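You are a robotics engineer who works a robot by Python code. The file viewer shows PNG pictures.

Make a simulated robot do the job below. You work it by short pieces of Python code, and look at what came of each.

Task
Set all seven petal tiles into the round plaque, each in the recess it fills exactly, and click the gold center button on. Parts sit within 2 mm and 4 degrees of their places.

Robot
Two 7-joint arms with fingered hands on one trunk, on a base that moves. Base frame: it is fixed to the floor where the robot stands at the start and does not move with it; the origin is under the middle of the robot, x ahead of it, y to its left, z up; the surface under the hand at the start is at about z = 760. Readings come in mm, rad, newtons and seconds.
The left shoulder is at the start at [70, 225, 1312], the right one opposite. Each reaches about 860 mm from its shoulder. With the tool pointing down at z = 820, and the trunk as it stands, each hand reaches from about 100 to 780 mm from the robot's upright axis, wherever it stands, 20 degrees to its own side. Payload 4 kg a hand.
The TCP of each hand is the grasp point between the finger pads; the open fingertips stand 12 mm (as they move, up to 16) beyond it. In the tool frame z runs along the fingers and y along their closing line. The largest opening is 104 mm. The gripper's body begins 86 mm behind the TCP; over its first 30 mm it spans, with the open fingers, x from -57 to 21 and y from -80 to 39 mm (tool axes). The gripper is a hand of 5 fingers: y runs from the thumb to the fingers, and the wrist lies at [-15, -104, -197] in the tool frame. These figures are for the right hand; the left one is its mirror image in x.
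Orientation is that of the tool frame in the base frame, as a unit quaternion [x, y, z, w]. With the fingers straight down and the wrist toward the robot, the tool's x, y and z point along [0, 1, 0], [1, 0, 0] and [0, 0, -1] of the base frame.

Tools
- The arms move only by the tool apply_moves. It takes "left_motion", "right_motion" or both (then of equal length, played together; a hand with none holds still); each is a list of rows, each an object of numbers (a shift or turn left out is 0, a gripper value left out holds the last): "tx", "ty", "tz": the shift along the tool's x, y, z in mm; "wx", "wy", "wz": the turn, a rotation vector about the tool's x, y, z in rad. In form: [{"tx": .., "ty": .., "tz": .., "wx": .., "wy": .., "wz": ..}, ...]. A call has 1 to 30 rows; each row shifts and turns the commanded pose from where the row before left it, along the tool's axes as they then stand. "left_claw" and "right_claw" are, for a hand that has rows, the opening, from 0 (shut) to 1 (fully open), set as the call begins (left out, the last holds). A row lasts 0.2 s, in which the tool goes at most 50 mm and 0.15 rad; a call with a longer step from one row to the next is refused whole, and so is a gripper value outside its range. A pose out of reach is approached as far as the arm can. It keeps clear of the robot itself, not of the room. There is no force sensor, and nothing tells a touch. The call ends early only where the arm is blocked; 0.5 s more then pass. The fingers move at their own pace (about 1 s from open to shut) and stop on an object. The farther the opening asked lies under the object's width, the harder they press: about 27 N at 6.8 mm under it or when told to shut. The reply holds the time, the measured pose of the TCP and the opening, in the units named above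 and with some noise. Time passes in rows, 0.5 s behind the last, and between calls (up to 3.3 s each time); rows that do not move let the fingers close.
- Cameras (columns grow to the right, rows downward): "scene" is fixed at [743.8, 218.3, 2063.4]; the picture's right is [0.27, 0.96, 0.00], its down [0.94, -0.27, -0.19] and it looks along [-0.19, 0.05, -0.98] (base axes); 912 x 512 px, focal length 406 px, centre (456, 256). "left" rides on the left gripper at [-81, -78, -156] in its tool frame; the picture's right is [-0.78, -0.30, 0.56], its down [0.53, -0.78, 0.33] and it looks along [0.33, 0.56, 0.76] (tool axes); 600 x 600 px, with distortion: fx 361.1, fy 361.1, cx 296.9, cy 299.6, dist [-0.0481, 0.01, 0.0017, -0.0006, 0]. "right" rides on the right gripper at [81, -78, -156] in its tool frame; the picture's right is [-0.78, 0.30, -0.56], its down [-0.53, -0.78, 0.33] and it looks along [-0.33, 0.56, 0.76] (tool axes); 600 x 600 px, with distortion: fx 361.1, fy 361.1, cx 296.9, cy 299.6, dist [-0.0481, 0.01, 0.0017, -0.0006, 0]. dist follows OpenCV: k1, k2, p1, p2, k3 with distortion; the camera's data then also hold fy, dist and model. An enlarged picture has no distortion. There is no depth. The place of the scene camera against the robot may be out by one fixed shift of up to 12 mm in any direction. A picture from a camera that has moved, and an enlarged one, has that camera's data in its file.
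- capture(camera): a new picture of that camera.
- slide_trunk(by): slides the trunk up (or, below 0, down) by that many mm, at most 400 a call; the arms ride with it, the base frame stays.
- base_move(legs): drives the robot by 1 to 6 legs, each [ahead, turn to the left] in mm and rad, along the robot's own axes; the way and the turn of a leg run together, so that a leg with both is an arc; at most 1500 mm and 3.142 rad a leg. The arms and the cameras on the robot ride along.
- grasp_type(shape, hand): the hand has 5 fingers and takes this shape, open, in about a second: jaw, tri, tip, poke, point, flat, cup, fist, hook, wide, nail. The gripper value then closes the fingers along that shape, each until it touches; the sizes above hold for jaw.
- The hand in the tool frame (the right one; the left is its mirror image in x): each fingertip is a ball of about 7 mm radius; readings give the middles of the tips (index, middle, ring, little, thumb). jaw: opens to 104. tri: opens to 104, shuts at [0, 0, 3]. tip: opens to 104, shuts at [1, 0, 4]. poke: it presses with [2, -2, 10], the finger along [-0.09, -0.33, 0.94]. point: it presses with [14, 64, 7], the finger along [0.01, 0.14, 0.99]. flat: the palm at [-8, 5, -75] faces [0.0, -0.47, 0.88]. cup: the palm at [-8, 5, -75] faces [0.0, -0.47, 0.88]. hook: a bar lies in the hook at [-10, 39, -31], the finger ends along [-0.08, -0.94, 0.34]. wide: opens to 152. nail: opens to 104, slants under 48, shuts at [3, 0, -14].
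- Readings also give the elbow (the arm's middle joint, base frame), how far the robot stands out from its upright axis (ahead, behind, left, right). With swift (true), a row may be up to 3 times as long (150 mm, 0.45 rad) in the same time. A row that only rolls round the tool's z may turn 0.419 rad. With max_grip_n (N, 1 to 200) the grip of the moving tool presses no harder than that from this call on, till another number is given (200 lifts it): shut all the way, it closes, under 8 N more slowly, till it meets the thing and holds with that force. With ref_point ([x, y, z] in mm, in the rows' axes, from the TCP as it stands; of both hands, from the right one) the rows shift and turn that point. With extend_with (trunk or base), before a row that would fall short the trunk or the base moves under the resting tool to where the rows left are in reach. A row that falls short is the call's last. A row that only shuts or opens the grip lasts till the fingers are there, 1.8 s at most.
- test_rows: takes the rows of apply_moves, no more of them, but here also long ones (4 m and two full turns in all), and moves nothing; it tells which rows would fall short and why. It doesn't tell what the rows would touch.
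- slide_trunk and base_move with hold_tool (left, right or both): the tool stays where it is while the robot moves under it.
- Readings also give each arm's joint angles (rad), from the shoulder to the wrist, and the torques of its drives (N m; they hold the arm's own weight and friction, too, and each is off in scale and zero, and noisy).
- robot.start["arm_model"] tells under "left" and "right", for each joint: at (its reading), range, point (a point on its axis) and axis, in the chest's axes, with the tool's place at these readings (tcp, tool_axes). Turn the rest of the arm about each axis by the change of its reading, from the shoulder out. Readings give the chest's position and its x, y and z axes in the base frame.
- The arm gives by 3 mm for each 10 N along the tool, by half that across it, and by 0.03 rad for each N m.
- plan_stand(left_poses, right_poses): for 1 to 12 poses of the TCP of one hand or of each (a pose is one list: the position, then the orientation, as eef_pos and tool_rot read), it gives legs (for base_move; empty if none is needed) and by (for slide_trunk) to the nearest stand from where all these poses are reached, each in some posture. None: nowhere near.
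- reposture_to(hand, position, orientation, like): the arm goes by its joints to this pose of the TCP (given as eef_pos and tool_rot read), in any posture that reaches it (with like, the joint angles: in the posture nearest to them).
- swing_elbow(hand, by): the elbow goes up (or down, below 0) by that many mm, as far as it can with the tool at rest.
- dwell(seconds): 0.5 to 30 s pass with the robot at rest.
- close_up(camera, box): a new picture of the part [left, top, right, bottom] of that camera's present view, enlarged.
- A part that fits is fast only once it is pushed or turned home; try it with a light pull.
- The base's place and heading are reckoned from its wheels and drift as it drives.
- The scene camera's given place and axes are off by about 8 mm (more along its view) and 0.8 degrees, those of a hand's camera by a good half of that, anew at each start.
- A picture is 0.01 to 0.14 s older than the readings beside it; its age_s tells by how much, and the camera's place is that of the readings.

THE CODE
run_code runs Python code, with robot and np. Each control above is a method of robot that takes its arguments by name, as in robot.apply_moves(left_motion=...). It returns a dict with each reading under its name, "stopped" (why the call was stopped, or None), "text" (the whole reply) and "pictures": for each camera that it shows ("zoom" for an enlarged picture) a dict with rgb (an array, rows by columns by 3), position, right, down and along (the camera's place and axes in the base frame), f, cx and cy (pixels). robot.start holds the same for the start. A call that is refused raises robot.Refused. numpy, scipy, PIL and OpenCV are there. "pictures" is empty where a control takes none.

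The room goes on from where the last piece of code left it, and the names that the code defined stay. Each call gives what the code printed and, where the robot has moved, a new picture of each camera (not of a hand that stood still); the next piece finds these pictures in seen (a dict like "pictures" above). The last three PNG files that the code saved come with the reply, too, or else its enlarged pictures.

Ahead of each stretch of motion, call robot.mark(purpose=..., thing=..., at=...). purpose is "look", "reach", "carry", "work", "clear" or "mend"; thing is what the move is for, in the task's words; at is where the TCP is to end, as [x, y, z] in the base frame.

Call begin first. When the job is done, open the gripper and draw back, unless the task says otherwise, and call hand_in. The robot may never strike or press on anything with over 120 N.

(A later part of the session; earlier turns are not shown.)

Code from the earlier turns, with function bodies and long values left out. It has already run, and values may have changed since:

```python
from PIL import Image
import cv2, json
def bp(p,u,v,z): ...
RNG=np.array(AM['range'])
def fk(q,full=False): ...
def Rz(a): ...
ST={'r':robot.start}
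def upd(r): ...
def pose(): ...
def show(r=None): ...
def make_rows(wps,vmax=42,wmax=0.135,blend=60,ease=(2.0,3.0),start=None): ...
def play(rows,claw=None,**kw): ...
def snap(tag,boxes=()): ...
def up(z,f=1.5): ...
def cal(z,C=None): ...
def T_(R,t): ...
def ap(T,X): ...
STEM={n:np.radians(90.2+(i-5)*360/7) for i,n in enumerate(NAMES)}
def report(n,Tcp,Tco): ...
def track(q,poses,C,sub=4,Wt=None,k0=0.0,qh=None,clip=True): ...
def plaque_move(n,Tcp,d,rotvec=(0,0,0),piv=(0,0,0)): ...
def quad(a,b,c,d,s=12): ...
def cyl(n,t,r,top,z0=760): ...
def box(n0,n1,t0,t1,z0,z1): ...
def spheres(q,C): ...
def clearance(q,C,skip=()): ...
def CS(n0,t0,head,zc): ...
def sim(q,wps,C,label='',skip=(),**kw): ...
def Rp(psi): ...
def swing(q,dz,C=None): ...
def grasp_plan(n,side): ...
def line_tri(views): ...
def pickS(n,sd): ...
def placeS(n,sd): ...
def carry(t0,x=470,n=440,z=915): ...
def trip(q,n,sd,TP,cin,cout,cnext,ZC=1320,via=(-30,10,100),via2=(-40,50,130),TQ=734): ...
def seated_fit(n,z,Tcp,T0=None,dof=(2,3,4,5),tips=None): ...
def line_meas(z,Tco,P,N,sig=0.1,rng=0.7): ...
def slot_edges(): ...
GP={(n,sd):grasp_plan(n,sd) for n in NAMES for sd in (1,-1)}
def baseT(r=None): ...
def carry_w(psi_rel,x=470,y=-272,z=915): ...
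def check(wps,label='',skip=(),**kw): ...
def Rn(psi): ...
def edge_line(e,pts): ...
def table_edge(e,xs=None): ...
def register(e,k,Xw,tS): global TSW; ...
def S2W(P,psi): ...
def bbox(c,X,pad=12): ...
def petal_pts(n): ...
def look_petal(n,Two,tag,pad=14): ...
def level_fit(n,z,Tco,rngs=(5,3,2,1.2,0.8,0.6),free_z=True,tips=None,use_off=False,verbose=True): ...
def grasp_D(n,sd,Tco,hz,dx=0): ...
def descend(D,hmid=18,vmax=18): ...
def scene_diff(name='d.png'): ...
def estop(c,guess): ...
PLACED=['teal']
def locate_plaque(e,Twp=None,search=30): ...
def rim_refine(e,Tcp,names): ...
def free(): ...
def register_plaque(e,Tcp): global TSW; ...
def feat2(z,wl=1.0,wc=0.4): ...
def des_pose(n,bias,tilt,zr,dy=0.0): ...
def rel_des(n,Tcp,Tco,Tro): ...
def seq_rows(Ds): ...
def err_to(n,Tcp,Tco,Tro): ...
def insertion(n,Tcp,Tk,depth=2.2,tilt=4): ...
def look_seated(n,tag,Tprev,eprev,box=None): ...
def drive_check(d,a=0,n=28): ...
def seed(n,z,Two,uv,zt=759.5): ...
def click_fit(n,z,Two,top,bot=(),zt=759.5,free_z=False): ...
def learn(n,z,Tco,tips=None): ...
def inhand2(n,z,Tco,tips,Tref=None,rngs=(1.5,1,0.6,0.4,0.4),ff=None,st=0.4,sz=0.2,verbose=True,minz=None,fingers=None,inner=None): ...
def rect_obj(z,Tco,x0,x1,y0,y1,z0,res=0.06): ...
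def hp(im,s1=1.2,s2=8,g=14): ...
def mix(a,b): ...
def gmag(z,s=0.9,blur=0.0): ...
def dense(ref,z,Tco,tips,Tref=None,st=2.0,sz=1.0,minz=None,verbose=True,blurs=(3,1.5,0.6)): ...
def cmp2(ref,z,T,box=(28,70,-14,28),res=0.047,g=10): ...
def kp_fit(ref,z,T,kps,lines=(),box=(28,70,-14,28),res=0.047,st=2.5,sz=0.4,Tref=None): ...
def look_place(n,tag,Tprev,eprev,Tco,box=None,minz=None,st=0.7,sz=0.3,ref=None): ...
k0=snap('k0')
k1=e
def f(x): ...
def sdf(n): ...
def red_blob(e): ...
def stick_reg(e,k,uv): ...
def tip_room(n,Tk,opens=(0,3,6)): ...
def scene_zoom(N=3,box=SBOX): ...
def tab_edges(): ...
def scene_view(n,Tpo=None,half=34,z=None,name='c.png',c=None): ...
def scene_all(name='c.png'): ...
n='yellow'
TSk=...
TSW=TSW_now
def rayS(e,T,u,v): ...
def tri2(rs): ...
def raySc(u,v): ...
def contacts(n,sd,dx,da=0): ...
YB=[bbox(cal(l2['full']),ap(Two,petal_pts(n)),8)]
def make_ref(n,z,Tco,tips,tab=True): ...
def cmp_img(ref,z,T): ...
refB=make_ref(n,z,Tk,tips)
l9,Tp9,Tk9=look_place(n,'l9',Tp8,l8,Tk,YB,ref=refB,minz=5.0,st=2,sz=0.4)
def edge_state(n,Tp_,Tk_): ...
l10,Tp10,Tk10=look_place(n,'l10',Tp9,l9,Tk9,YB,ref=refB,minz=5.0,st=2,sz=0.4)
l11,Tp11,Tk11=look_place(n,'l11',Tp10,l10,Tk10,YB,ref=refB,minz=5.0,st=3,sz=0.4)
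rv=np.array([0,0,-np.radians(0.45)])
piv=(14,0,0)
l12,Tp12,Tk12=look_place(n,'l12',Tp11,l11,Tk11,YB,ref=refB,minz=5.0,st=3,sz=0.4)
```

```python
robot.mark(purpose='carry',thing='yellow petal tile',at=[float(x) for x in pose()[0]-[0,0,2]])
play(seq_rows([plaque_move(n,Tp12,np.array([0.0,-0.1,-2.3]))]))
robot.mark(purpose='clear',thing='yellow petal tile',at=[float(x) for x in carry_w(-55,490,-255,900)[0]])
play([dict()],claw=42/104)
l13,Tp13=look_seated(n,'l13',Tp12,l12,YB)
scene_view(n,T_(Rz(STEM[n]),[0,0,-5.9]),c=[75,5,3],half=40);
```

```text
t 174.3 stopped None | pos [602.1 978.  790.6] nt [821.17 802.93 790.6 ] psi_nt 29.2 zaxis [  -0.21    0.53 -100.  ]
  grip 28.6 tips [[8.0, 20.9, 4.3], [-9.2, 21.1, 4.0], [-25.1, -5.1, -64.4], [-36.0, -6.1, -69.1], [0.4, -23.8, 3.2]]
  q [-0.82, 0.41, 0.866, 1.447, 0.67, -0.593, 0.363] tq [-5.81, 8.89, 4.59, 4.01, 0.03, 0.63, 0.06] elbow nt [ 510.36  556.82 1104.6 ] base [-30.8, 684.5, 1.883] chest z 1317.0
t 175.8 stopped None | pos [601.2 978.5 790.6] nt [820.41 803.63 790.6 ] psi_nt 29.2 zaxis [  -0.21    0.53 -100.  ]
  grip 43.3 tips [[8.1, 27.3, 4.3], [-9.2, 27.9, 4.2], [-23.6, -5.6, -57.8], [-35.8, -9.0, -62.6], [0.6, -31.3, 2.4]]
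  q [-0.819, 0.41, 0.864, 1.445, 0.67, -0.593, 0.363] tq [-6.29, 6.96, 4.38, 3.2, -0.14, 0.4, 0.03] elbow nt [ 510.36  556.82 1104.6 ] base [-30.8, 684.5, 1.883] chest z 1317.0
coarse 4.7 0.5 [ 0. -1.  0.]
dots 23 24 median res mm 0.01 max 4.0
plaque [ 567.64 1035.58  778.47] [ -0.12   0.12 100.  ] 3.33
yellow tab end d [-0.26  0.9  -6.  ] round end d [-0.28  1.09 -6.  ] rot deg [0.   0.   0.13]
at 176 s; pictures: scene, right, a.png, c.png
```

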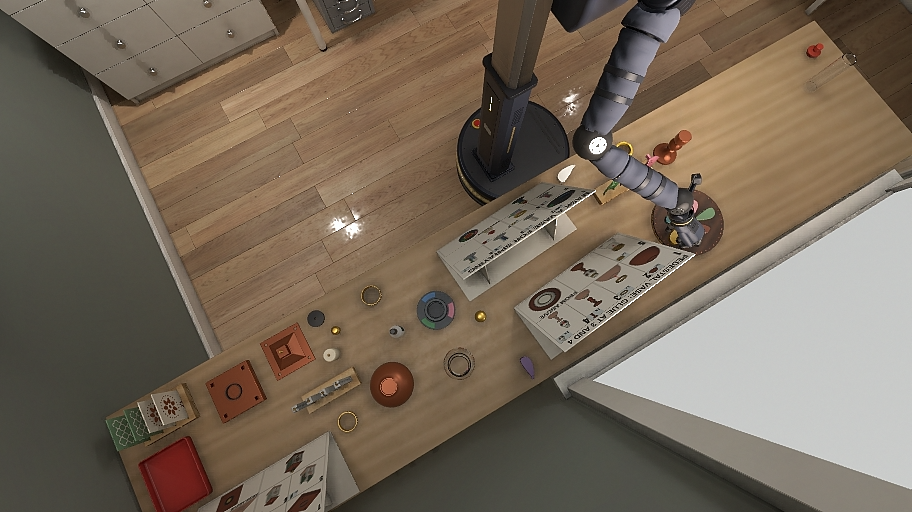

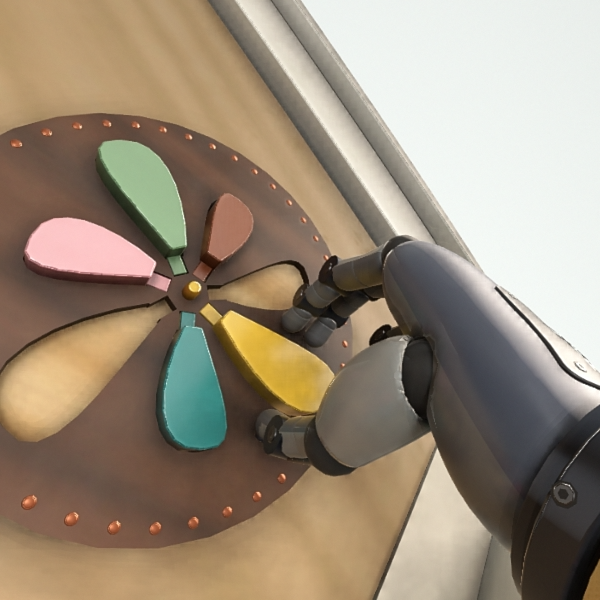

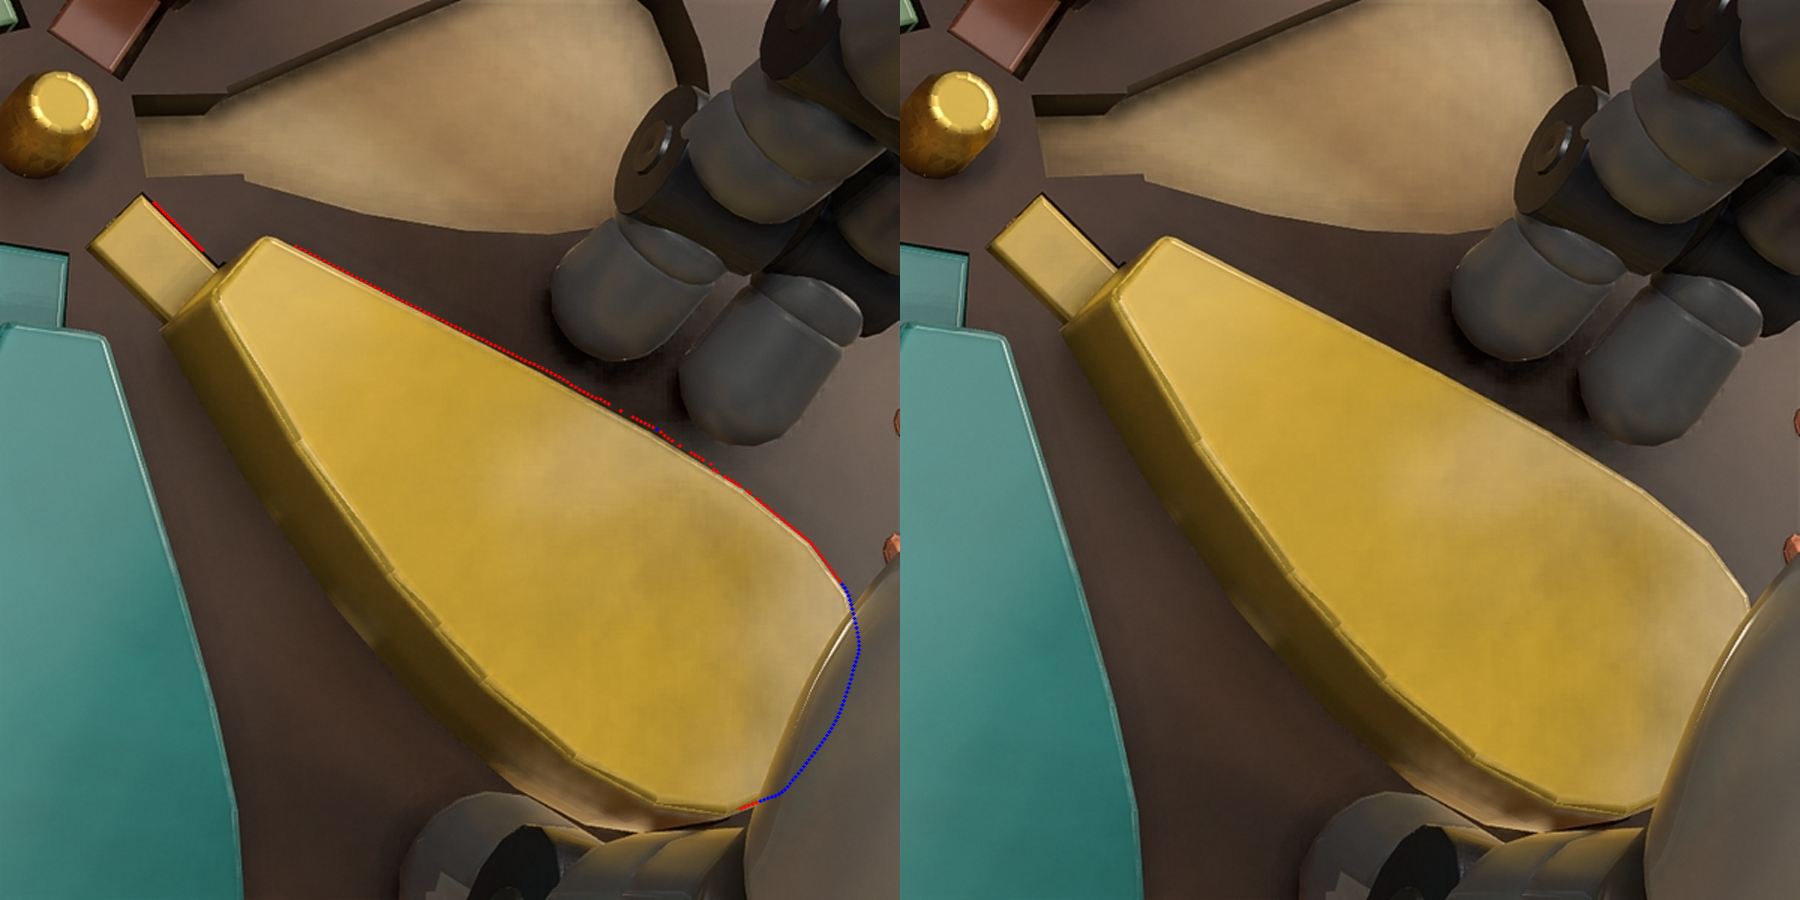

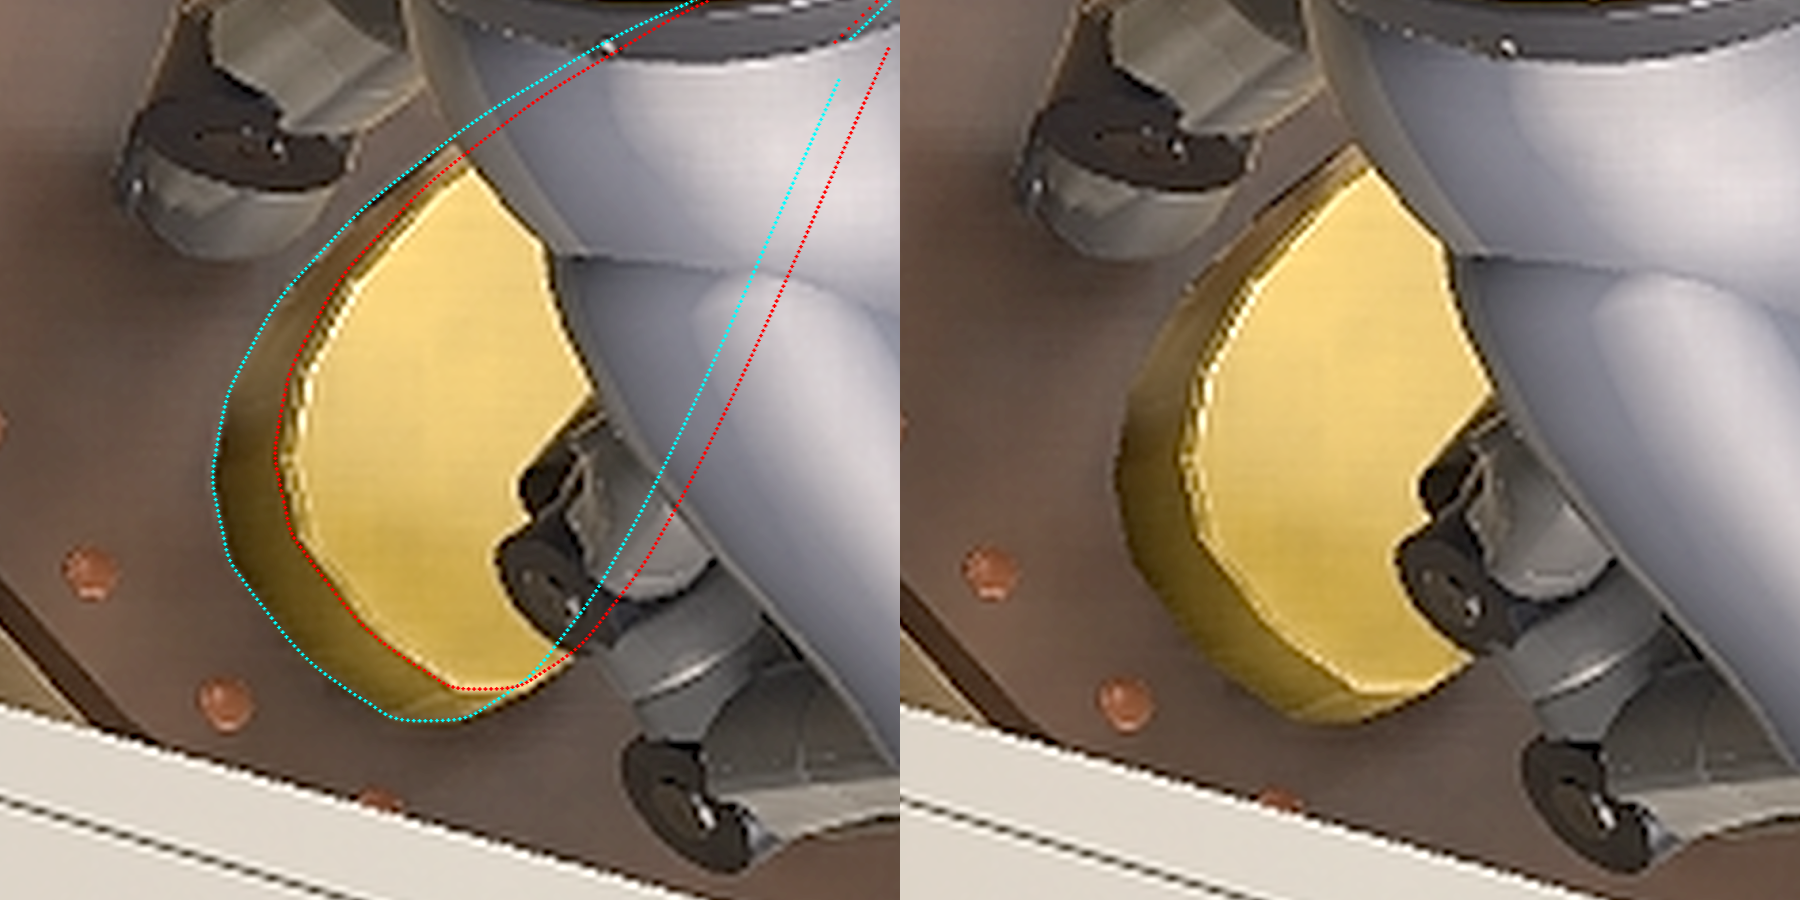

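```python
PLACED.append('yellow')
p,R=pose()
wps=[(p+[0,0,50],R),S2W([730,1060,885],32),carry_w(-55,490,-255,900)]
qc=check(wps,'retreat',blend=[25,80])
rows,ps=make_rows(wps,blend=[25,80]);play(rows,claw=39/104)
zsa=scene_all()
n='purple';sd=-1
Pu,psu=pickS(n,sd);print(Pu,psu,GP[n,sd],placeS(n,sd))
for dx in (0,-2,-4): contacts(n,sd,dx)
q=np.array(ST['r']['right_joint angles'])
for zc in (1317,1220):
 for t0 in (-520,-420,-320):
  for hd in (90,70):
    sim(q,[(np.array([700,0,965.]),Rp(60)),(Pu+[-20,-40,150],Rp(psu-5)),(Pu+[0,0,45],Rp(psu)),(Pu,Rp(psu))],CS(175,t0,hd,zc),str((zc,t0,hd)),blend=[80,60,10])
```

```text
retreat        rows 19 q [ 0.13  0.1  -0.22  1.87 -0.47 -1.69  1.05] err 0.0 marg j1 0.27 elbow [407. 854. 994.] [(52, 'board1', 'fore'), (72, 'board2', 'wrist'), (77, 'stick', 'hand')]
t 180.3 stopped None | pos [  63.4 1232.3  899.5] nt [ 360.15 1180.2   899.5 ] psi_nt 38.5 zaxis [   0.06    0.19 -100.  ]
  grip 38.7 tips [[7.7, 27.2, 3.8], [-9.5, 27.2, 4.5], [-25.2, -7.2, -55.6], [-35.3, -8.0, -61.9], [0.2, -28.1, 2.0]]
  q [0.164, 0.188, -0.29, 1.859, -0.389, -1.733, 1.143] tq [9.14, 0.99, 1.09, 6.07, -0.67, 0.25, 0.06] elbow nt [402.69 832.22 996.8 ] base [-30.9, 684.5, 1.883] chest z 1316.9
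[951.05 180.47 773.  ] 93.71315091046483 (array([62.03,  4.03]), np.float64(-1.3089969389957472), np.float64(28.03584529509726), (np.float64(0.1), np.float64(0.25), np.float64(-0.19), np.float64(-0.01))) (array([889.42, 855.21, 786.  ]), np.float64(-101.22226713844174))
purple 0 0 tips y / normal deg [(np.float64(21.0), 16), (np.float64(21.0), -12), (np.float64(-21.0), -1)] com -7.5 -0.9
purple -2 0 tips y / normal deg [(np.float64(21.5), 12), (np.float64(20.5), -13), (np.float64(-21.0), -1)] com -5.5 -0.9
purple -4 0 tips y / normal deg [(np.float64(21.8), 6), (np.float64(20.1), -15), (np.float64(-21.0), -2)] com -3.5 -0.9
(1317, -520, 90) rows 19 q [ 0.97  0.82 -1.16  0.25  1.87 -0.55 -0.8 ] err 180.5 marg j4 0.20 elbow [ 630. -250. 1189.] [(-7, 'vase', 'hand'), (78, 'board1', 'hand'), (103, 'board2', 'hand')]
(1317, -520, 70) rows 19 q [ 1.15  0.36 -0.77  0.15  1.09 -0.6  -0.53] err 226.5 marg j4 0.12 elbow [ 608. -293. 1202.] [(1, 'vase', 'tips'), (23, 'glue', 'tips'), (96, 'board1', 'hand')]
(1317, -420, 90) rows 19 q [ 0.97  0.69  2.29  0.27 -0.82 -0.64 -1.73] err 117.8 marg j4 0.24 elbow [ 622. -155. 1169.] [(8, 'vase', 'hand'), (42, 'board1', 'hand'), (79, 'board2', 'hand')]
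(1317, -420, 70) rows 19 q [ 0.92  0.65 -0.96  0.4   1.98 -0.51 -1.35] err 175.2 marg j6 0.29 elbow [ 662. -286. 1160.] [(-11, 'vase', 'hand'), (77, 'glue', 'tips'), (91, 'board1', 'hand')]
(1317, -320, 90) rows 20 q [ 0.79  0.89  0.75  0.11  0.57 -1.02 -1.43] err 114.5 marg j4 0.07 elbow [ 665. -101. 1188.] [(2, 'board1', 'tips'), (39, 'vase', 'tips'), (50, 'board2', 'hand')]
(1317, -320, 70) rows 18 q [ 0.72  0.66 -0.19  0.69  1.06 -1.04 -0.84] err 166.2 marg j6 0.29 elbow [ 663. -223. 1133.] [(12, 'vase', 'hand'), (28, 'board1', 'tips'), (70, 'board2', 'hand')]
(1220, -520, 90) rows 20 q [ 1.    0.79 -0.02  0.4   0.7  -1.04 -0.68] err 180.7 marg j6 0.28 elbow [ 634. -243. 1112.] [(-5, 'vase', 'hand'), (45, 'roof', 'upper'), (56, 'posts', 'upper')]
(1220, -520, 70) rows 19 q [ 1.1   0.42 -0.31  0.56  0.56 -1.06 -0.43] err 230.2 marg j6 0.28 elbow [ 627. -314. 1098.] [(-6, 'vase', 'tips'), (2, 'glue', 'hand'), (19, 'ring', 'tips')]
(1220, -420, 90) rows 20 q [ 1.13  0.85  0.51  0.11  0.33 -1.06 -1.08] err 130.3 marg j4 0.08 elbow [ 656. -153. 1147.] [(31, 'board1', 'hand'), (34, 'vase', 'hand'), (41, 'posts', 'upper')]
(1220, -420, 70) rows 19 q [ 1.2   0.7  -1.53  0.4   2.2  -0.62 -0.91] err 140.1 marg j6 0.28 elbow [ 680. -265. 1125.] [(-14, 'vase', 'hand'), (23, 'disc', 'tips'), (36, 'roof', 'upper')]
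(1220, -320, 90) rows 21 q [ 0.74  0.98  0.01  0.28  1.2  -1.04 -1.22] err 63.1 marg j4 0.18 elbow [ 674. -110. 1097.] [(-10, 'board1', 'hand'), (39, 'vase', 'tips'), (49, 'posts', 'upper')]
(1220, -320, 70) rows 19 q [ 1.2   0.69 -1.82  0.17  2.74 -0.92 -1.31] err 102.0 marg j5 0.12 elbow [ 678. -165. 1119.] [(20, 'disc', 'tips'), (24, 'vase', 'hand'), (34, 'posts', 'upper')]
at 180 s; pictures: scene, right, c.png
```

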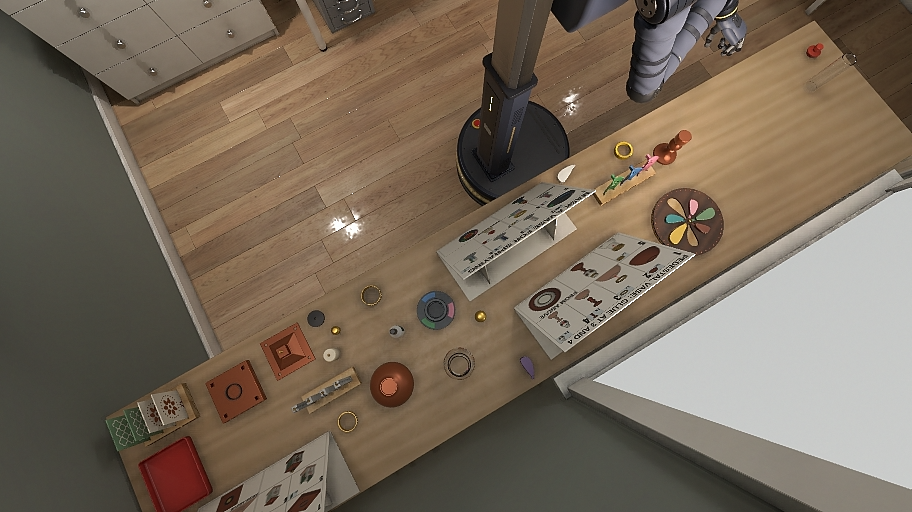

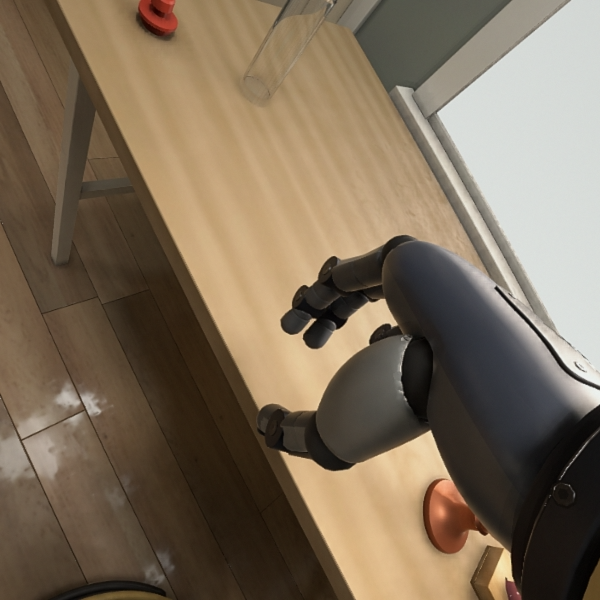

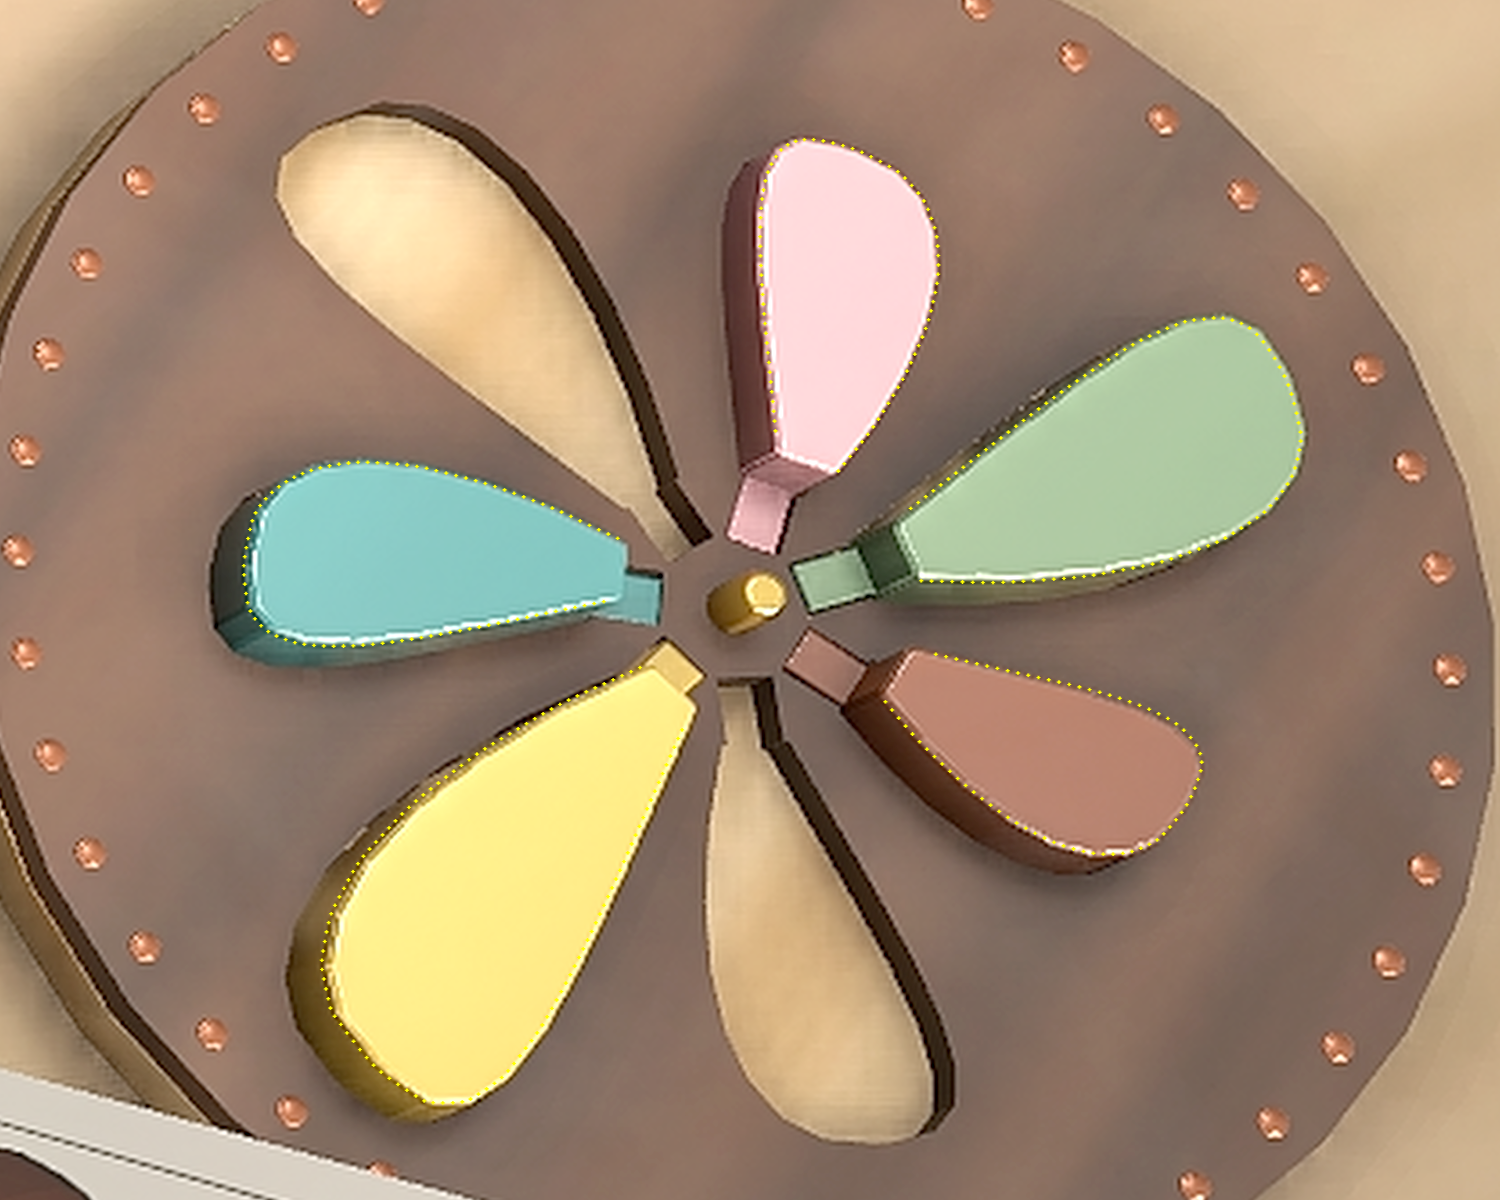

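```python
print(RNG.round(2).tolist())
def relpose(C0,x,y,z,ps):  # chest-free helper: pose given in the robot frame of stand (n0,t0,hd)
    n0,t0,hd=C0;R=Rz(np.radians(hd));return R@[x,y,0]+[n0,t0,z],Rp(hd+ps)
for zc in (1240,1200):
 for t0 in (-200,-130,-60):
    st_=(175,t0,90);C1=CS(*st_,1317);C2=CS(*st_,zc)
    # draw back along the table edge at full trunk height, out over the table, then lower the trunk under the tool
    w1=[(np.array([430,60,940.]),Rp(45)),(np.array([600,-10,975.]),Rp(65))]
    q1=sim(q,w1,C1,f'{zc} {t0} a',blend=70)
    T=C1@fk(q1);qq=q1
    for f_ in np.linspace(0,1,6)[1:]:
        qq=track(qq,[(T[:3,3],T[:3,:3])]*2,CS(*st_,1317+(zc-1317)*f_),sub=2)[-1][0]
    sim(qq,[(Pu+[-60,-70,180],Rp(psu-5)),(Pu+[0,0,45],Rp(psu)),(Pu,Rp(psu))],C2,'   b',blend=[60,10])
```

```text
[[-1.15, 2.97], [-0.4, 2.57], [-2.57, 2.57], [0.03, 2.51], [-2.86, 2.86], [-2.01, 2.01], [-3.0, 3.0]]
1240 -200 a    rows 13 q [-0.46  1.84 -0.5   2.55  0.49 -1.89  2.19] err 144.7 marg j4 -0.04 elbow [ 721.  -79. 1380.] [(76, 'board1', 'hand'), (149, 'vase', 'tips'), (152, 'glue', 'upper')]
   b           rows 17 q [ 0.68  1.13 -1.61  0.14 -0.02  1.04  1.53] err 33.4 marg j4 -0.04 elbow [ 691.  -31. 1117.] [(36, 'wall', 'fore'), (37, 'sill', 'hand'), (48, 'vase', 'cam')]
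1240 -130 a    rows 14 q [-0.52  1.45 -0.77  2.6  -0.09 -1.91  2.11] err 127.6 marg j4 -0.08 elbow [ 726.  -75. 1262.] [(34, 'board1', 'hand'), (126, 'disc', 'tips'), (146, 'glue', 'tips')]
   b           rows 15 q [ 0.29  1.03  0.59  0.21 -1.86  1.14  1.54] err 3.4 marg j4 -0.10 elbow [ 689.    2. 1092.] [(22, 'sill', 'hand'), (28, 'board1', 'hand'), (29, 'wall', 'fore')]
1240 -60 a     rows 16 q [-0.53  1.51 -0.96  2.59 -0.1  -1.75  2.32] err 155.4 marg j4 -0.08 elbow [ 728.    1. 1279.] [(16, 'board1', 'hand'), (100, 'disc', 'tips'), (152, 'glue', 'upper')]
   b           rows 16 q [ 2.92  2.14 -2.49  0.51 -1.49  1.14  1.61] err 3.7 marg j4 -0.10 elbow [ 685.  -11. 1074.] [(14, 'board1', 'hand'), (21, 'sill', 'hand'), (29, 'wall', 'fore')]
1200 -200 a    rows 13 q [-0.46  1.84 -0.5   2.55  0.49 -1.89  2.19] err 144.7 marg j4 -0.04 elbow [ 721.  -79. 1380.] [(76, 'board1', 'hand'), (149, 'vase', 'tips'), (152, 'glue', 'upper')]
   b           rows 17 q [ 0.62  1.06  0.37  0.13 -1.97  1.13  1.64] err 8.0 marg j4 -0.05 elbow [ 692.  -25. 1085.] [(22, 'sill', 'hand'), (30, 'wall', 'fore'), (43, 'vase', 'tips')]
1200 -130 a    rows 14 q [-0.52  1.45 -0.77  2.6  -0.09 -1.91  2.11] err 127.6 marg j4 -0.08 elbow [ 726.  -75. 1262.] [(34, 'board1', 'hand'), (126, 'disc', 'tips'), (146, 'glue', 'tips')]
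   b           rows 15 q [ 0.35  1.35 -1.21  0.46 -0.08  0.94  1.49] err 0.4 marg j4 -0.12 elbow [ 718.  -22. 1118.] [(20, 'sill', 'hand'), (29, 'wall', 'fore'), (31, 'board1', 'hand')]
1200 -60 a     rows 16 q [-0.53  1.51 -0.96  2.59 -0.1  -1.75  2.32] err 155.4 marg j4 -0.08 elbow [ 728.    1. 1279.] [(16, 'board1', 'hand'), (100, 'disc', 'tips'), (152, 'glue', 'upper')]
   b           rows 16 q [ 0.99  1.44 -2.54  0.63  0.77  0.99  1.14] err 0.6 marg j4 -0.11 elbow [ 726.   46. 1156.] [(16, 'board1', 'hand'), (20, 'sill', 'hand'), (29, 'wall', 'fore')]
at 180 s; pictures: none, as the robot has not moved
```

```python
for t0,dz in ((-240,190),(-200,160),(-160,140)):
  for zl in (840,865):
    st_=(180,t0,90);C1=CS(*st_,1317);C2=CS(*st_,1317-dz)
    w1=[(np.array([445,50,zl*1.]),Rp(55)),(np.array([590,-5,zl+10.]),Rp(70)),(np.array([740,50,960.]),Rp(85)),(Pu+[-5,-45,55+dz],Rp(psu))]
    q1=sim(q,w1,C1,f'{t0} {zl} a',blend=[70,70,80])
    print('      trunk down',[clearance(q1,CS(*st_,1317-d))[0] for d in (dz/3,2*dz/3,dz)])
    sim(q1,[(Pu+[0,0,20],Rp(psu)),(Pu,Rp(psu))],C2,'   b',blend=[10])
```

```text
-240 840 a     rows 21 q [-0.59  1.59  0.09  0.79  2.59 -0.91 -1.23] err 0.0 marg j1 0.00 elbow [ 735. -150. 1311.] [(35, 'wall', 'fore'), (51, 'board1', 'hand'), (58, 'board2', 'hand')]
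      trunk down [(34, 'wall', 'fore'), (34, 'wall', 'fore'), (35, 'wall', 'fore')]
   b           rows  5 q [-0.6   1.58  0.03  0.95  2.59 -0.64 -1.21] err 34.6 marg j5 0.27 elbow [ 735. -152. 1118.] [(32, 'vase', 'cam'), (39, 'wall', 'fore'), (52, 'sill', 'hand')]
-240 865 a     rows 21 q [-0.61  1.58  0.11  0.79  2.59 -0.91 -1.23] err 0.0 marg j1 0.00 elbow [ 735. -150. 1311.] [(35, 'wall', 'fore'), (56, 'board1', 'hand'), (58, 'board2', 'hand')]
      trunk down [(34, 'wall', 'fore'), (34, 'wall', 'fore'), (35, 'wall', 'fore')]
   b           rows  5 q [-0.61  1.58  0.02  0.96  2.59 -0.61 -1.19] err 32.0 marg j5 0.28 elbow [ 735. -152. 1118.] [(28, 'vase', 'cam'), (39, 'wall', 'fore'), (52, 'sill', 'hand')]
-200 840 a     rows 22 q [-0.56  1.32  0.52  0.85  2.03 -1.04 -1.13] err 0.1 marg j1 0.01 elbow [ 727. -155. 1245.] [(34, 'wall', 'fore'), (51, 'board1', 'hand'), (57, 'board2', 'hand')]
      trunk down [(34, 'wall', 'fore'), (35, 'wall', 'fore'), (35, 'wall', 'fore')]
   b           rows  5 q [ 0.33  1.2  -0.16  0.46  1.89 -1.08 -1.29] err 0.0 marg j4 0.42 elbow [ 712.  -72. 1048.] [(20, 'sill', 'hand'), (29, 'wall', 'fore'), (43, 'vase', 'cam')]
-200 865 a     rows 22 q [-0.52  1.29  0.53  0.85  1.97 -1.06 -1.11] err 0.0 marg j1 0.04 elbow [ 725. -155. 1239.] [(34, 'wall', 'fore'), (56, 'board1', 'hand'), (57, 'board2', 'hand')]
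      trunk down [(34, 'wall', 'fore'), (35, 'wall', 'fore'), (35, 'wall', 'fore')]
   b           rows  5 q [ 0.32  1.19 -0.12  0.46  1.84 -1.09 -1.28] err 0.0 marg j4 0.42 elbow [ 711.  -72. 1046.] [(20, 'sill', 'hand'), (29, 'wall', 'fore'), (43, 'vase', 'cam')]
-160 840 a     rows 23 q [ 2.12  1.8  -2.47  0.89 -0.78  0.92  1.86] err 1.1 marg j1 0.02 elbow [ 729. -137. 1270.] [(34, 'wall', 'fore'), (51, 'board1', 'hand'), (59, 'board2', 'hand')]
      trunk down [(35, 'wall', 'fore'), (34, 'wall', 'fore'), (35, 'wall', 'fore')]
   b           rows  5 q [ 1.19  1.35 -2.48  0.55  0.45  0.91  1.4 ] err 0.0 marg j3 0.01 elbow [ 724.  -17. 1131.] [(20, 'sill', 'hand'), (29, 'wall', 'fore'), (43, 'vase', 'cam')]
-160 865 a     rows 22 q [ 2.24  1.84 -2.48  0.89 -0.91  0.96  1.9 ] err 7.9 marg j7 0.01 elbow [ 726. -140. 1257.] [(34, 'wall', 'fore'), (55, 'board1', 'hand'), (59, 'board2', 'hand')]
      trunk down [(35, 'wall', 'fore'), (34, 'wall', 'fore'), (35, 'wall', 'fore')]
   b           rows  5 q [ 2.3   1.83 -2.57  0.91 -0.88  0.92  1.89] err 56.1 marg j3 -0.00 elbow [ 727. -134. 1115.] [(34, 'wall', 'fore'), (56, 'vase', 'cam'), (57, 'sill', 'hand')]
at 180 s; pictures: none, as the robot has not moved
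```

```python
def minclr(q,wps,C,pet=None,**kw):
    T=C@fk(q);rows,ps=make_rows(wps,start=(T[:3,3],T[:3,:3]),**kw);o=track(q,ps,C,sub=2)
    return np.array([a[0] for a in o])
for t0,dz in ((-260,200),(-220,170),(-180,150),(-140,130)):
    st_=(180,t0,90);C1=CS(*st_,1317);C2=CS(*st_,1317-dz)
    w1=[(np.array([470,t0+440,1090.]),Rp(50)),(np.array([700,150,1105.]),Rp(75)),(np.array([900,125,1060.]),Rp(90)),(Pu+[-5,-45,55+dz],Rp(psu))]
    q1=sim(q,w1,C1,f'{t0} a',blend=[90,90,50])
    if t0==-180: print(minclr(q,w1,C1,blend=[90,90,50])[::4].round(2))
    print('      trunk down',[clearance(q1,CS(*st_,1317-d))[:2] for d in (dz/2,dz)])
    sim(q1,[(Pu+[0,0,20],Rp(psu)),(Pu,Rp(psu))],C2,'   b',blend=[10])
```

```text
-260 a         rows 19 q [ 0.98  0.83  1.35  0.73 -0.16 -1.64 -1.47] err 0.0 marg j6 0.00 elbow [ 661.  -14. 1205.] [(34, 'wall', 'fore'), (40, 'board1', 'tips'), (60, 'board2', 'hand')]
      trunk down [[(34, 'wall', 'fore'), (65, 'board2', 'hand')], [(35, 'wall', 'fore'), (64, 'vase', 'cam')]]
   b           rows  5 q [ 0.93  1.02  0.71  0.18  0.5  -1.23 -1.36] err 1.6 marg j4 0.14 elbow [ 694.  -53. 1034.] [(22, 'sill', 'hand'), (30, 'wall', 'fore'), (41, 'vase', 'cam')]
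-220 a         rows 20 q [ 1.01  0.81  1.6   0.81 -0.39 -1.65 -1.66] err 0.0 marg j6 0.00 elbow [ 657.   31. 1203.] [(35, 'wall', 'fore'), (38, 'board1', 'tips'), (57, 'board2', 'hand')]
      trunk down [[(34, 'wall', 'fore'), (60, 'board1', 'upper')], [(31, 'board1', 'upper'), (35, 'wall', 'fore')]]
   b           rows  5 q [ 0.94  0.92  1.65  0.37 -0.37 -1.33 -1.57] err 0.0 marg j4 0.33 elbow [ 680.   -3. 1038.] [(20, 'sill', 'hand'), (29, 'wall', 'fore'), (32, 'board1', 'upper')]
-180 a         rows 20 q [ 1.05  0.83  1.79  0.87 -0.57 -1.65 -1.82] err 0.0 marg j6 0.00 elbow [ 661.   69. 1210.] [(34, 'wall', 'fore'), (38, 'board1', 'tips'), (58, 'board2', 'hand')]
[[ 0.16  0.2  -0.29  1.89 -0.38 -1.75  1.12]
 [ 0.25  0.01  0.03  2.31 -0.44 -2.    0.4 ]
 [ 0.83 -0.26  1.04  2.41 -0.5  -2.01 -0.99]
 [ 1.27  0.23  1.52  1.97 -0.7  -2.   -1.78]
 [ 1.17  0.7   1.67  1.2  -0.6  -1.82 -1.84]]
      trunk down [[(35, 'wall', 'fore'), (50, 'board1', 'upper')], [(-4, 'board1', 'upper'), (35, 'wall', 'fore')]]
   b           rows  5 q [ 0.94  0.89  1.88  0.51 -0.55 -1.39 -1.72] err 0.0 marg j6 0.38 elbow [ 674.   41. 1049.] [(-3, 'board1', 'upper'), (20, 'sill', 'hand'), (29, 'wall', 'fore')]
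-140 a         rows 21 q [ 1.08  0.88  1.96  0.9  -0.73 -1.63 -1.96] err 0.0 marg j6 0.00 elbow [ 671.  100. 1218.] [(34, 'wall', 'fore'), (41, 'board1', 'tips'), (59, 'board2', 'hand')]
      trunk down [[(34, 'wall', 'fore'), (58, 'board1', 'upper')], [(-5, 'board1', 'upper'), (35, 'wall', 'fore')]]
   b           rows  5 q [ 0.93  0.92  2.09  0.57 -0.7  -1.4  -1.85] err 0.0 marg j6 0.40 elbow [ 678.   74. 1067.] [(-8, 'board1', 'upper'), (20, 'sill', 'hand'), (29, 'wall', 'fore')]
at 180 s; pictures: none, as the robot has not moved
```

```python
for t0,dz in ((-270,215),(-230,180),(-190,155)):
  for p1,p2 in ((0,10),(-15,0),(15,25)):
    st_=(180,t0,90);C1=CS(*st_,1317);C2=CS(*st_,1317-dz)
    w1=[(np.array([500,40,890.]),Rp(p1)),(np.array([700,-35,940.]),Rp(p2)),(np.array([880,30,825.+dz]),Rp(55)),(Pu+[-5,-45,55+dz],Rp(psu))]
    q1=sim(q,w1,C1,f'{t0} {p1} a',blend=[70,80,60])
    if t0==-230 and p1==0: print(minclr(q,w1,C1,blend=[70,80,60])[::5].round(2))
    sim(q1,[(Pu+[0,0,20],Rp(psu)),(Pu,Rp(psu))],C2,'   b',blend=[10])
```

```text
-270 0 a       rows 23 q [ 0.23  1.35 -0.    0.72  1.79 -1.17 -1.  ] err 0.0 marg j6 0.05 elbow [ 727. -164. 1251.] [(35, 'wall', 'fore'), (51, 'board1', 'tips'), (61, 'vase', 'tips')]
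   b           rows  5 q [ 1.01  1.03  0.72  0.15  0.42 -1.23 -1.35] err 7.1 marg j4 0.12 elbow [ 695.  -57. 1030.] [(23, 'sill', 'hand'), (30, 'wall', 'fore'), (40, 'vase', 'cam')]
-270 -15 a     rows 26 q [ 0.27  1.25  0.23  0.72  1.51 -1.27 -1.  ] err 0.0 marg j6 0.00 elbow [ 720. -154. 1227.] [(35, 'wall', 'fore'), (51, 'board1', 'tips'), (61, 'vase', 'tips')]
   b           rows  5 q [ 1.01  1.03  0.72  0.15  0.42 -1.23 -1.35] err 6.6 marg j4 0.12 elbow [ 695.  -57. 1030.] [(23, 'sill', 'hand'), (30, 'wall', 'fore'), (40, 'vase', 'cam')]
-270 15 a      rows 22 q [ 0.27  1.41 -0.21  0.72  1.97 -1.11 -1.03] err 71.0 marg j4 0.13 elbow [ 730. -166. 1267.] [(9, 'wall', 'hand'), (49, 'board1', 'tips'), (62, 'vase', 'tips')]
   b           rows  5 q [ 1.01  1.03  0.72  0.15  0.42 -1.23 -1.35] err 7.6 marg j4 0.12 elbow [ 695.  -57. 1030.] [(23, 'sill', 'hand'), (30, 'wall', 'fore'), (40, 'vase', 'cam')]
-230 0 a       rows 24 q [-0.34  1.38  0.3   0.8   2.03 -1.05 -1.08] err 0.0 marg j6 0.07 elbow [ 730. -161. 1256.] [(34, 'wall', 'fore'), (47, 'board1', 'tips'), (53, 'vase', 'tips')]
[[ 0.14  0.19 -0.28  1.89 -0.4  -1.75  1.16]
 [-0.33  0.16 -0.12  2.28 -0.57 -1.94  1.47]
 [-0.76  0.38  0.59  2.38  0.05 -1.59  1.26]
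 [-0.99  0.74  1.05  1.92  0.86 -1.03  0.49]
 [-0.77  1.18  0.86  1.16  1.69 -0.98 -0.68]]
   b           rows  5 q [ 0.6   1.17 -0.27  0.34  1.74 -1.12 -1.28] err 0.0 marg j4 0.31 elbow [ 707.  -69. 1037.] [(20, 'sill', 'hand'), (29, 'wall', 'fore'), (43, 'vase', 'cam')]
-230 -15 a     rows 27 q [-0.17  1.27  0.43  0.8   1.73 -1.16 -1.04] err 0.0 marg j6 0.01 elbow [ 723. -157. 1224.] [(34, 'wall', 'fore'), (47, 'board1', 'tips'), (52, 'vase', 'tips')]
   b           rows  5 q [ 0.59  1.14 -0.07  0.34  1.55 -1.16 -1.28] err 0.0 marg j4 0.31 elbow [ 704.  -66. 1032.] [(20, 'sill', 'hand'), (29, 'wall', 'fore'), (43, 'vase', 'cam')]
-230 15 a      rows 23 q [-0.5   1.46  0.24  0.8   2.29 -0.97 -1.15] err 0.0 marg j1 0.00 elbow [ 734. -158. 1280.] [(34, 'wall', 'fore'), (47, 'board1', 'tips'), (53, 'vase', 'tips')]
   b           rows  5 q [ 0.62  1.19 -0.39  0.34  1.85 -1.11 -1.28] err 0.0 marg j4 0.31 elbow [ 708.  -69. 1041.] [(20, 'sill', 'hand'), (29, 'wall', 'fore'), (43, 'vase', 'cam')]
-190 0 a       rows 25 q [-0.58  1.28  0.58  0.86  1.99 -1.05 -1.13] err 0.0 marg j1 0.01 elbow [ 725. -152. 1238.] [(35, 'wall', 'fore'), (45, 'board1', 'tips'), (45, 'vase', 'tips')]
   b           rows  5 q [ 0.24  1.2  -0.09  0.49  1.9  -1.07 -1.29] err 0.0 marg j4 0.45 elbow [ 712.  -73. 1050.] [(20, 'sill', 'hand'), (29, 'wall', 'fore'), (43, 'vase', 'cam')]
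-190 -15 a     rows 27 q [-0.57  1.27  0.58  0.86  1.96 -1.06 -1.13] err 0.0 marg j6 0.01 elbow [ 724. -152. 1235.] [(35, 'wall', 'fore'), (45, 'vase', 'tips'), (46, 'board1', 'tips')]
   b           rows  5 q [ 0.24  1.2  -0.07  0.49  1.87 -1.07 -1.29] err 0.0 marg j4 0.45 elbow [ 712.  -72. 1049.] [(20, 'sill', 'hand'), (29, 'wall', 'fore'), (43, 'vase', 'cam')]
-190 15 a      rows 24 q [-0.59  1.28  0.58  0.86  1.99 -1.05 -1.13] err 0.0 marg j1 0.00 elbow [ 725. -152. 1238.] [(35, 'wall', 'fore'), (46, 'board1', 'tips'), (47, 'vase', 'tips')]
   b           rows  5 q [ 0.24  1.2  -0.09  0.49  1.9  -1.07 -1.29] err 0.0 marg j4 0.45 elbow [ 713.  -73. 1050.] [(20, 'sill', 'hand'), (29, 'wall', 'fore'), (43, 'vase', 'cam')]
at 180 s; pictures: none, as the robot has not moved
```

```python
drive_check(-920,0.012)
robot.mark(purpose='reach',thing='purple petal tile',at=[float(x) for x in S2W(Pu,psu)[0]])
r=upd(robot.base_move(legs=[[-920,0.012]]));show(r)
m0=snap('m0');k=table_edge(m0);T=TSW@baseT();print('odo S',T[:2,3],np.degrees(np.arctan2(T[1,0],T[0,0])))
Image.fromarray(up(m0['full'],1.6)).save('a.png')
```

```text
[(83, 'board1', 'tips'), (117, 'yring', 'tips'), (128, 'stick', 'hand')] leg 58 end [ 182. -205.] 91.8
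t 185.2 stopped None | pos [338.  358.7 899.4] nt [414.85 266.09 899.4 ] psi_nt 38.8 zaxis [   0.06   -0.44 -100.  ]
  grip 38.7 tips [[7.7, 27.2, 3.8], [-9.5, 27.2, 4.5], [-25.2, -7.2, -55.6], [-35.3, -8.0, -61.9], [0.2, -28.1, 2.0]]
  q [0.161, 0.19, -0.29, 1.862, -0.389, -1.733, 1.143] tq [10.29, 0.52, 0.87, 5.57, -0.73, 0.11, 0.06] elbow nt [ 457.66  -82.47 1000.1 ] base [240.5, -191.7, 1.885] chest z 1316.2
edge slope deg -0.6 dist -285.0 inliers 20 / 36
odo S [ 165.27 -202.21] 91.1930053820519
at 185 s; pictures: scene, right, left, a.png
```

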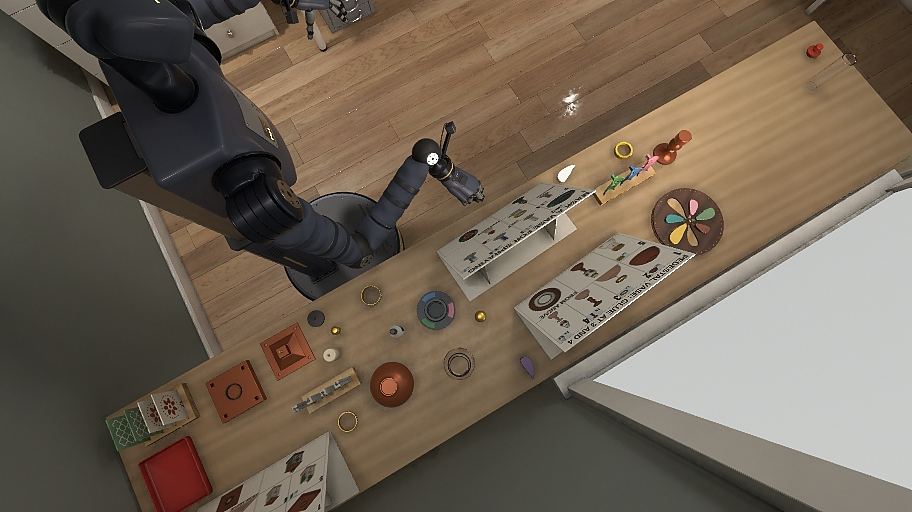

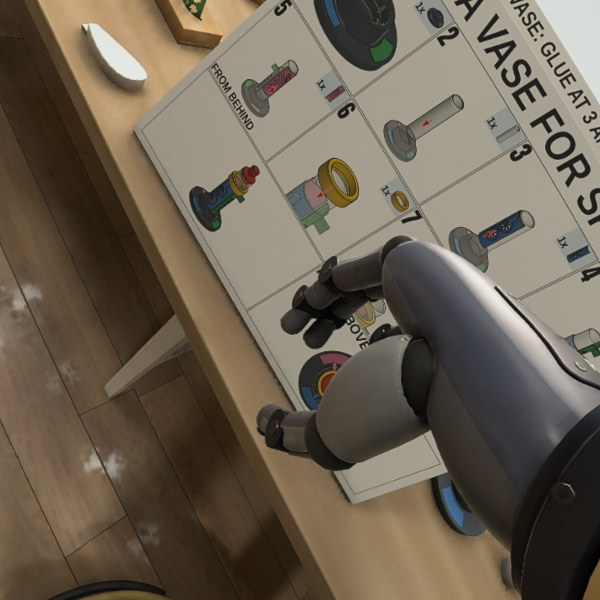

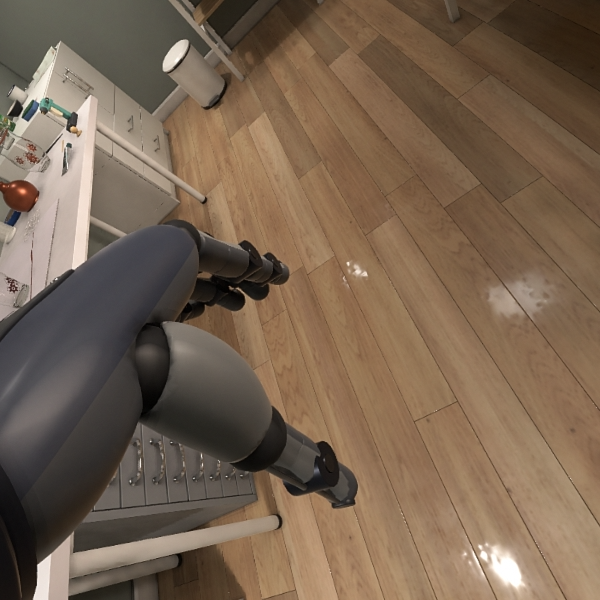

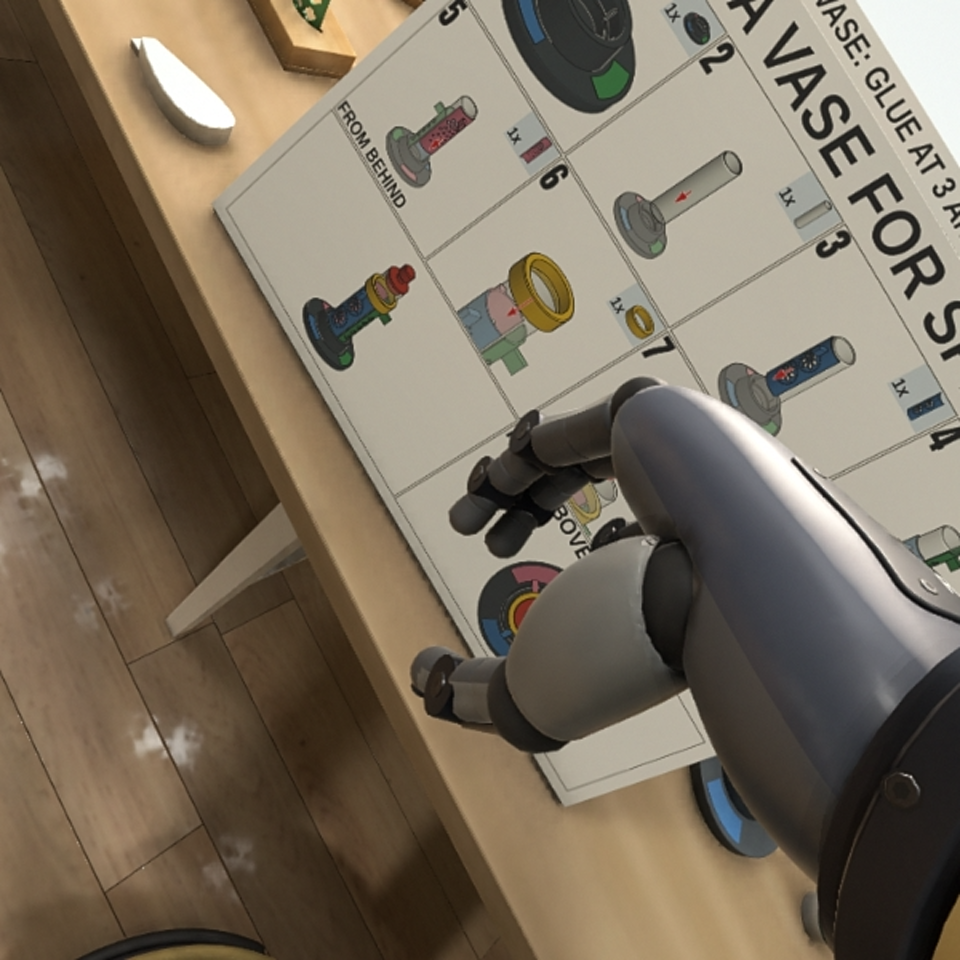

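```python
c=cal(m0['full']);register(m0,k,bp(c,563/1.6,806/1.6,762),110)
print('corners',ap(TSW,bp(c,563/1.6,806/1.6,762)),ap(TSW,bp(c,213/1.6,211/1.6,762)),'earlier',ap(TSk,bp(cal(k0['full']),335/1.6,367/1.6,762)))
def crop(e,box,f=900):
    x0,y0,x1,y1=box;return cv2.resize(e['full']['rgb'][y0:y1,x0:x1],(f,f),interpolation=cv2.INTER_LANCZOS4)
a=crop(k0,(340,60,460,180));b=crop(k1,(340,0,460,120))
Image.fromarray(np.uint8(np.clip(np.hstack([a,b])*1.3,0,255))).save('a.png')
zp=robot.close_up(camera='scene',box=[470,315,622,400])['pictures']['zoom'];Image.fromarray(up(zp,1.6)).save('b.png')
```

```text
base in S [ 166. -228.] 90.6
corners [[510.7 110.  762. ]] [[480.36 530.01 762.  ]] earlier [[509.94 110.   762.  ]]
at 185 s; pictures: a.png, b.png
```

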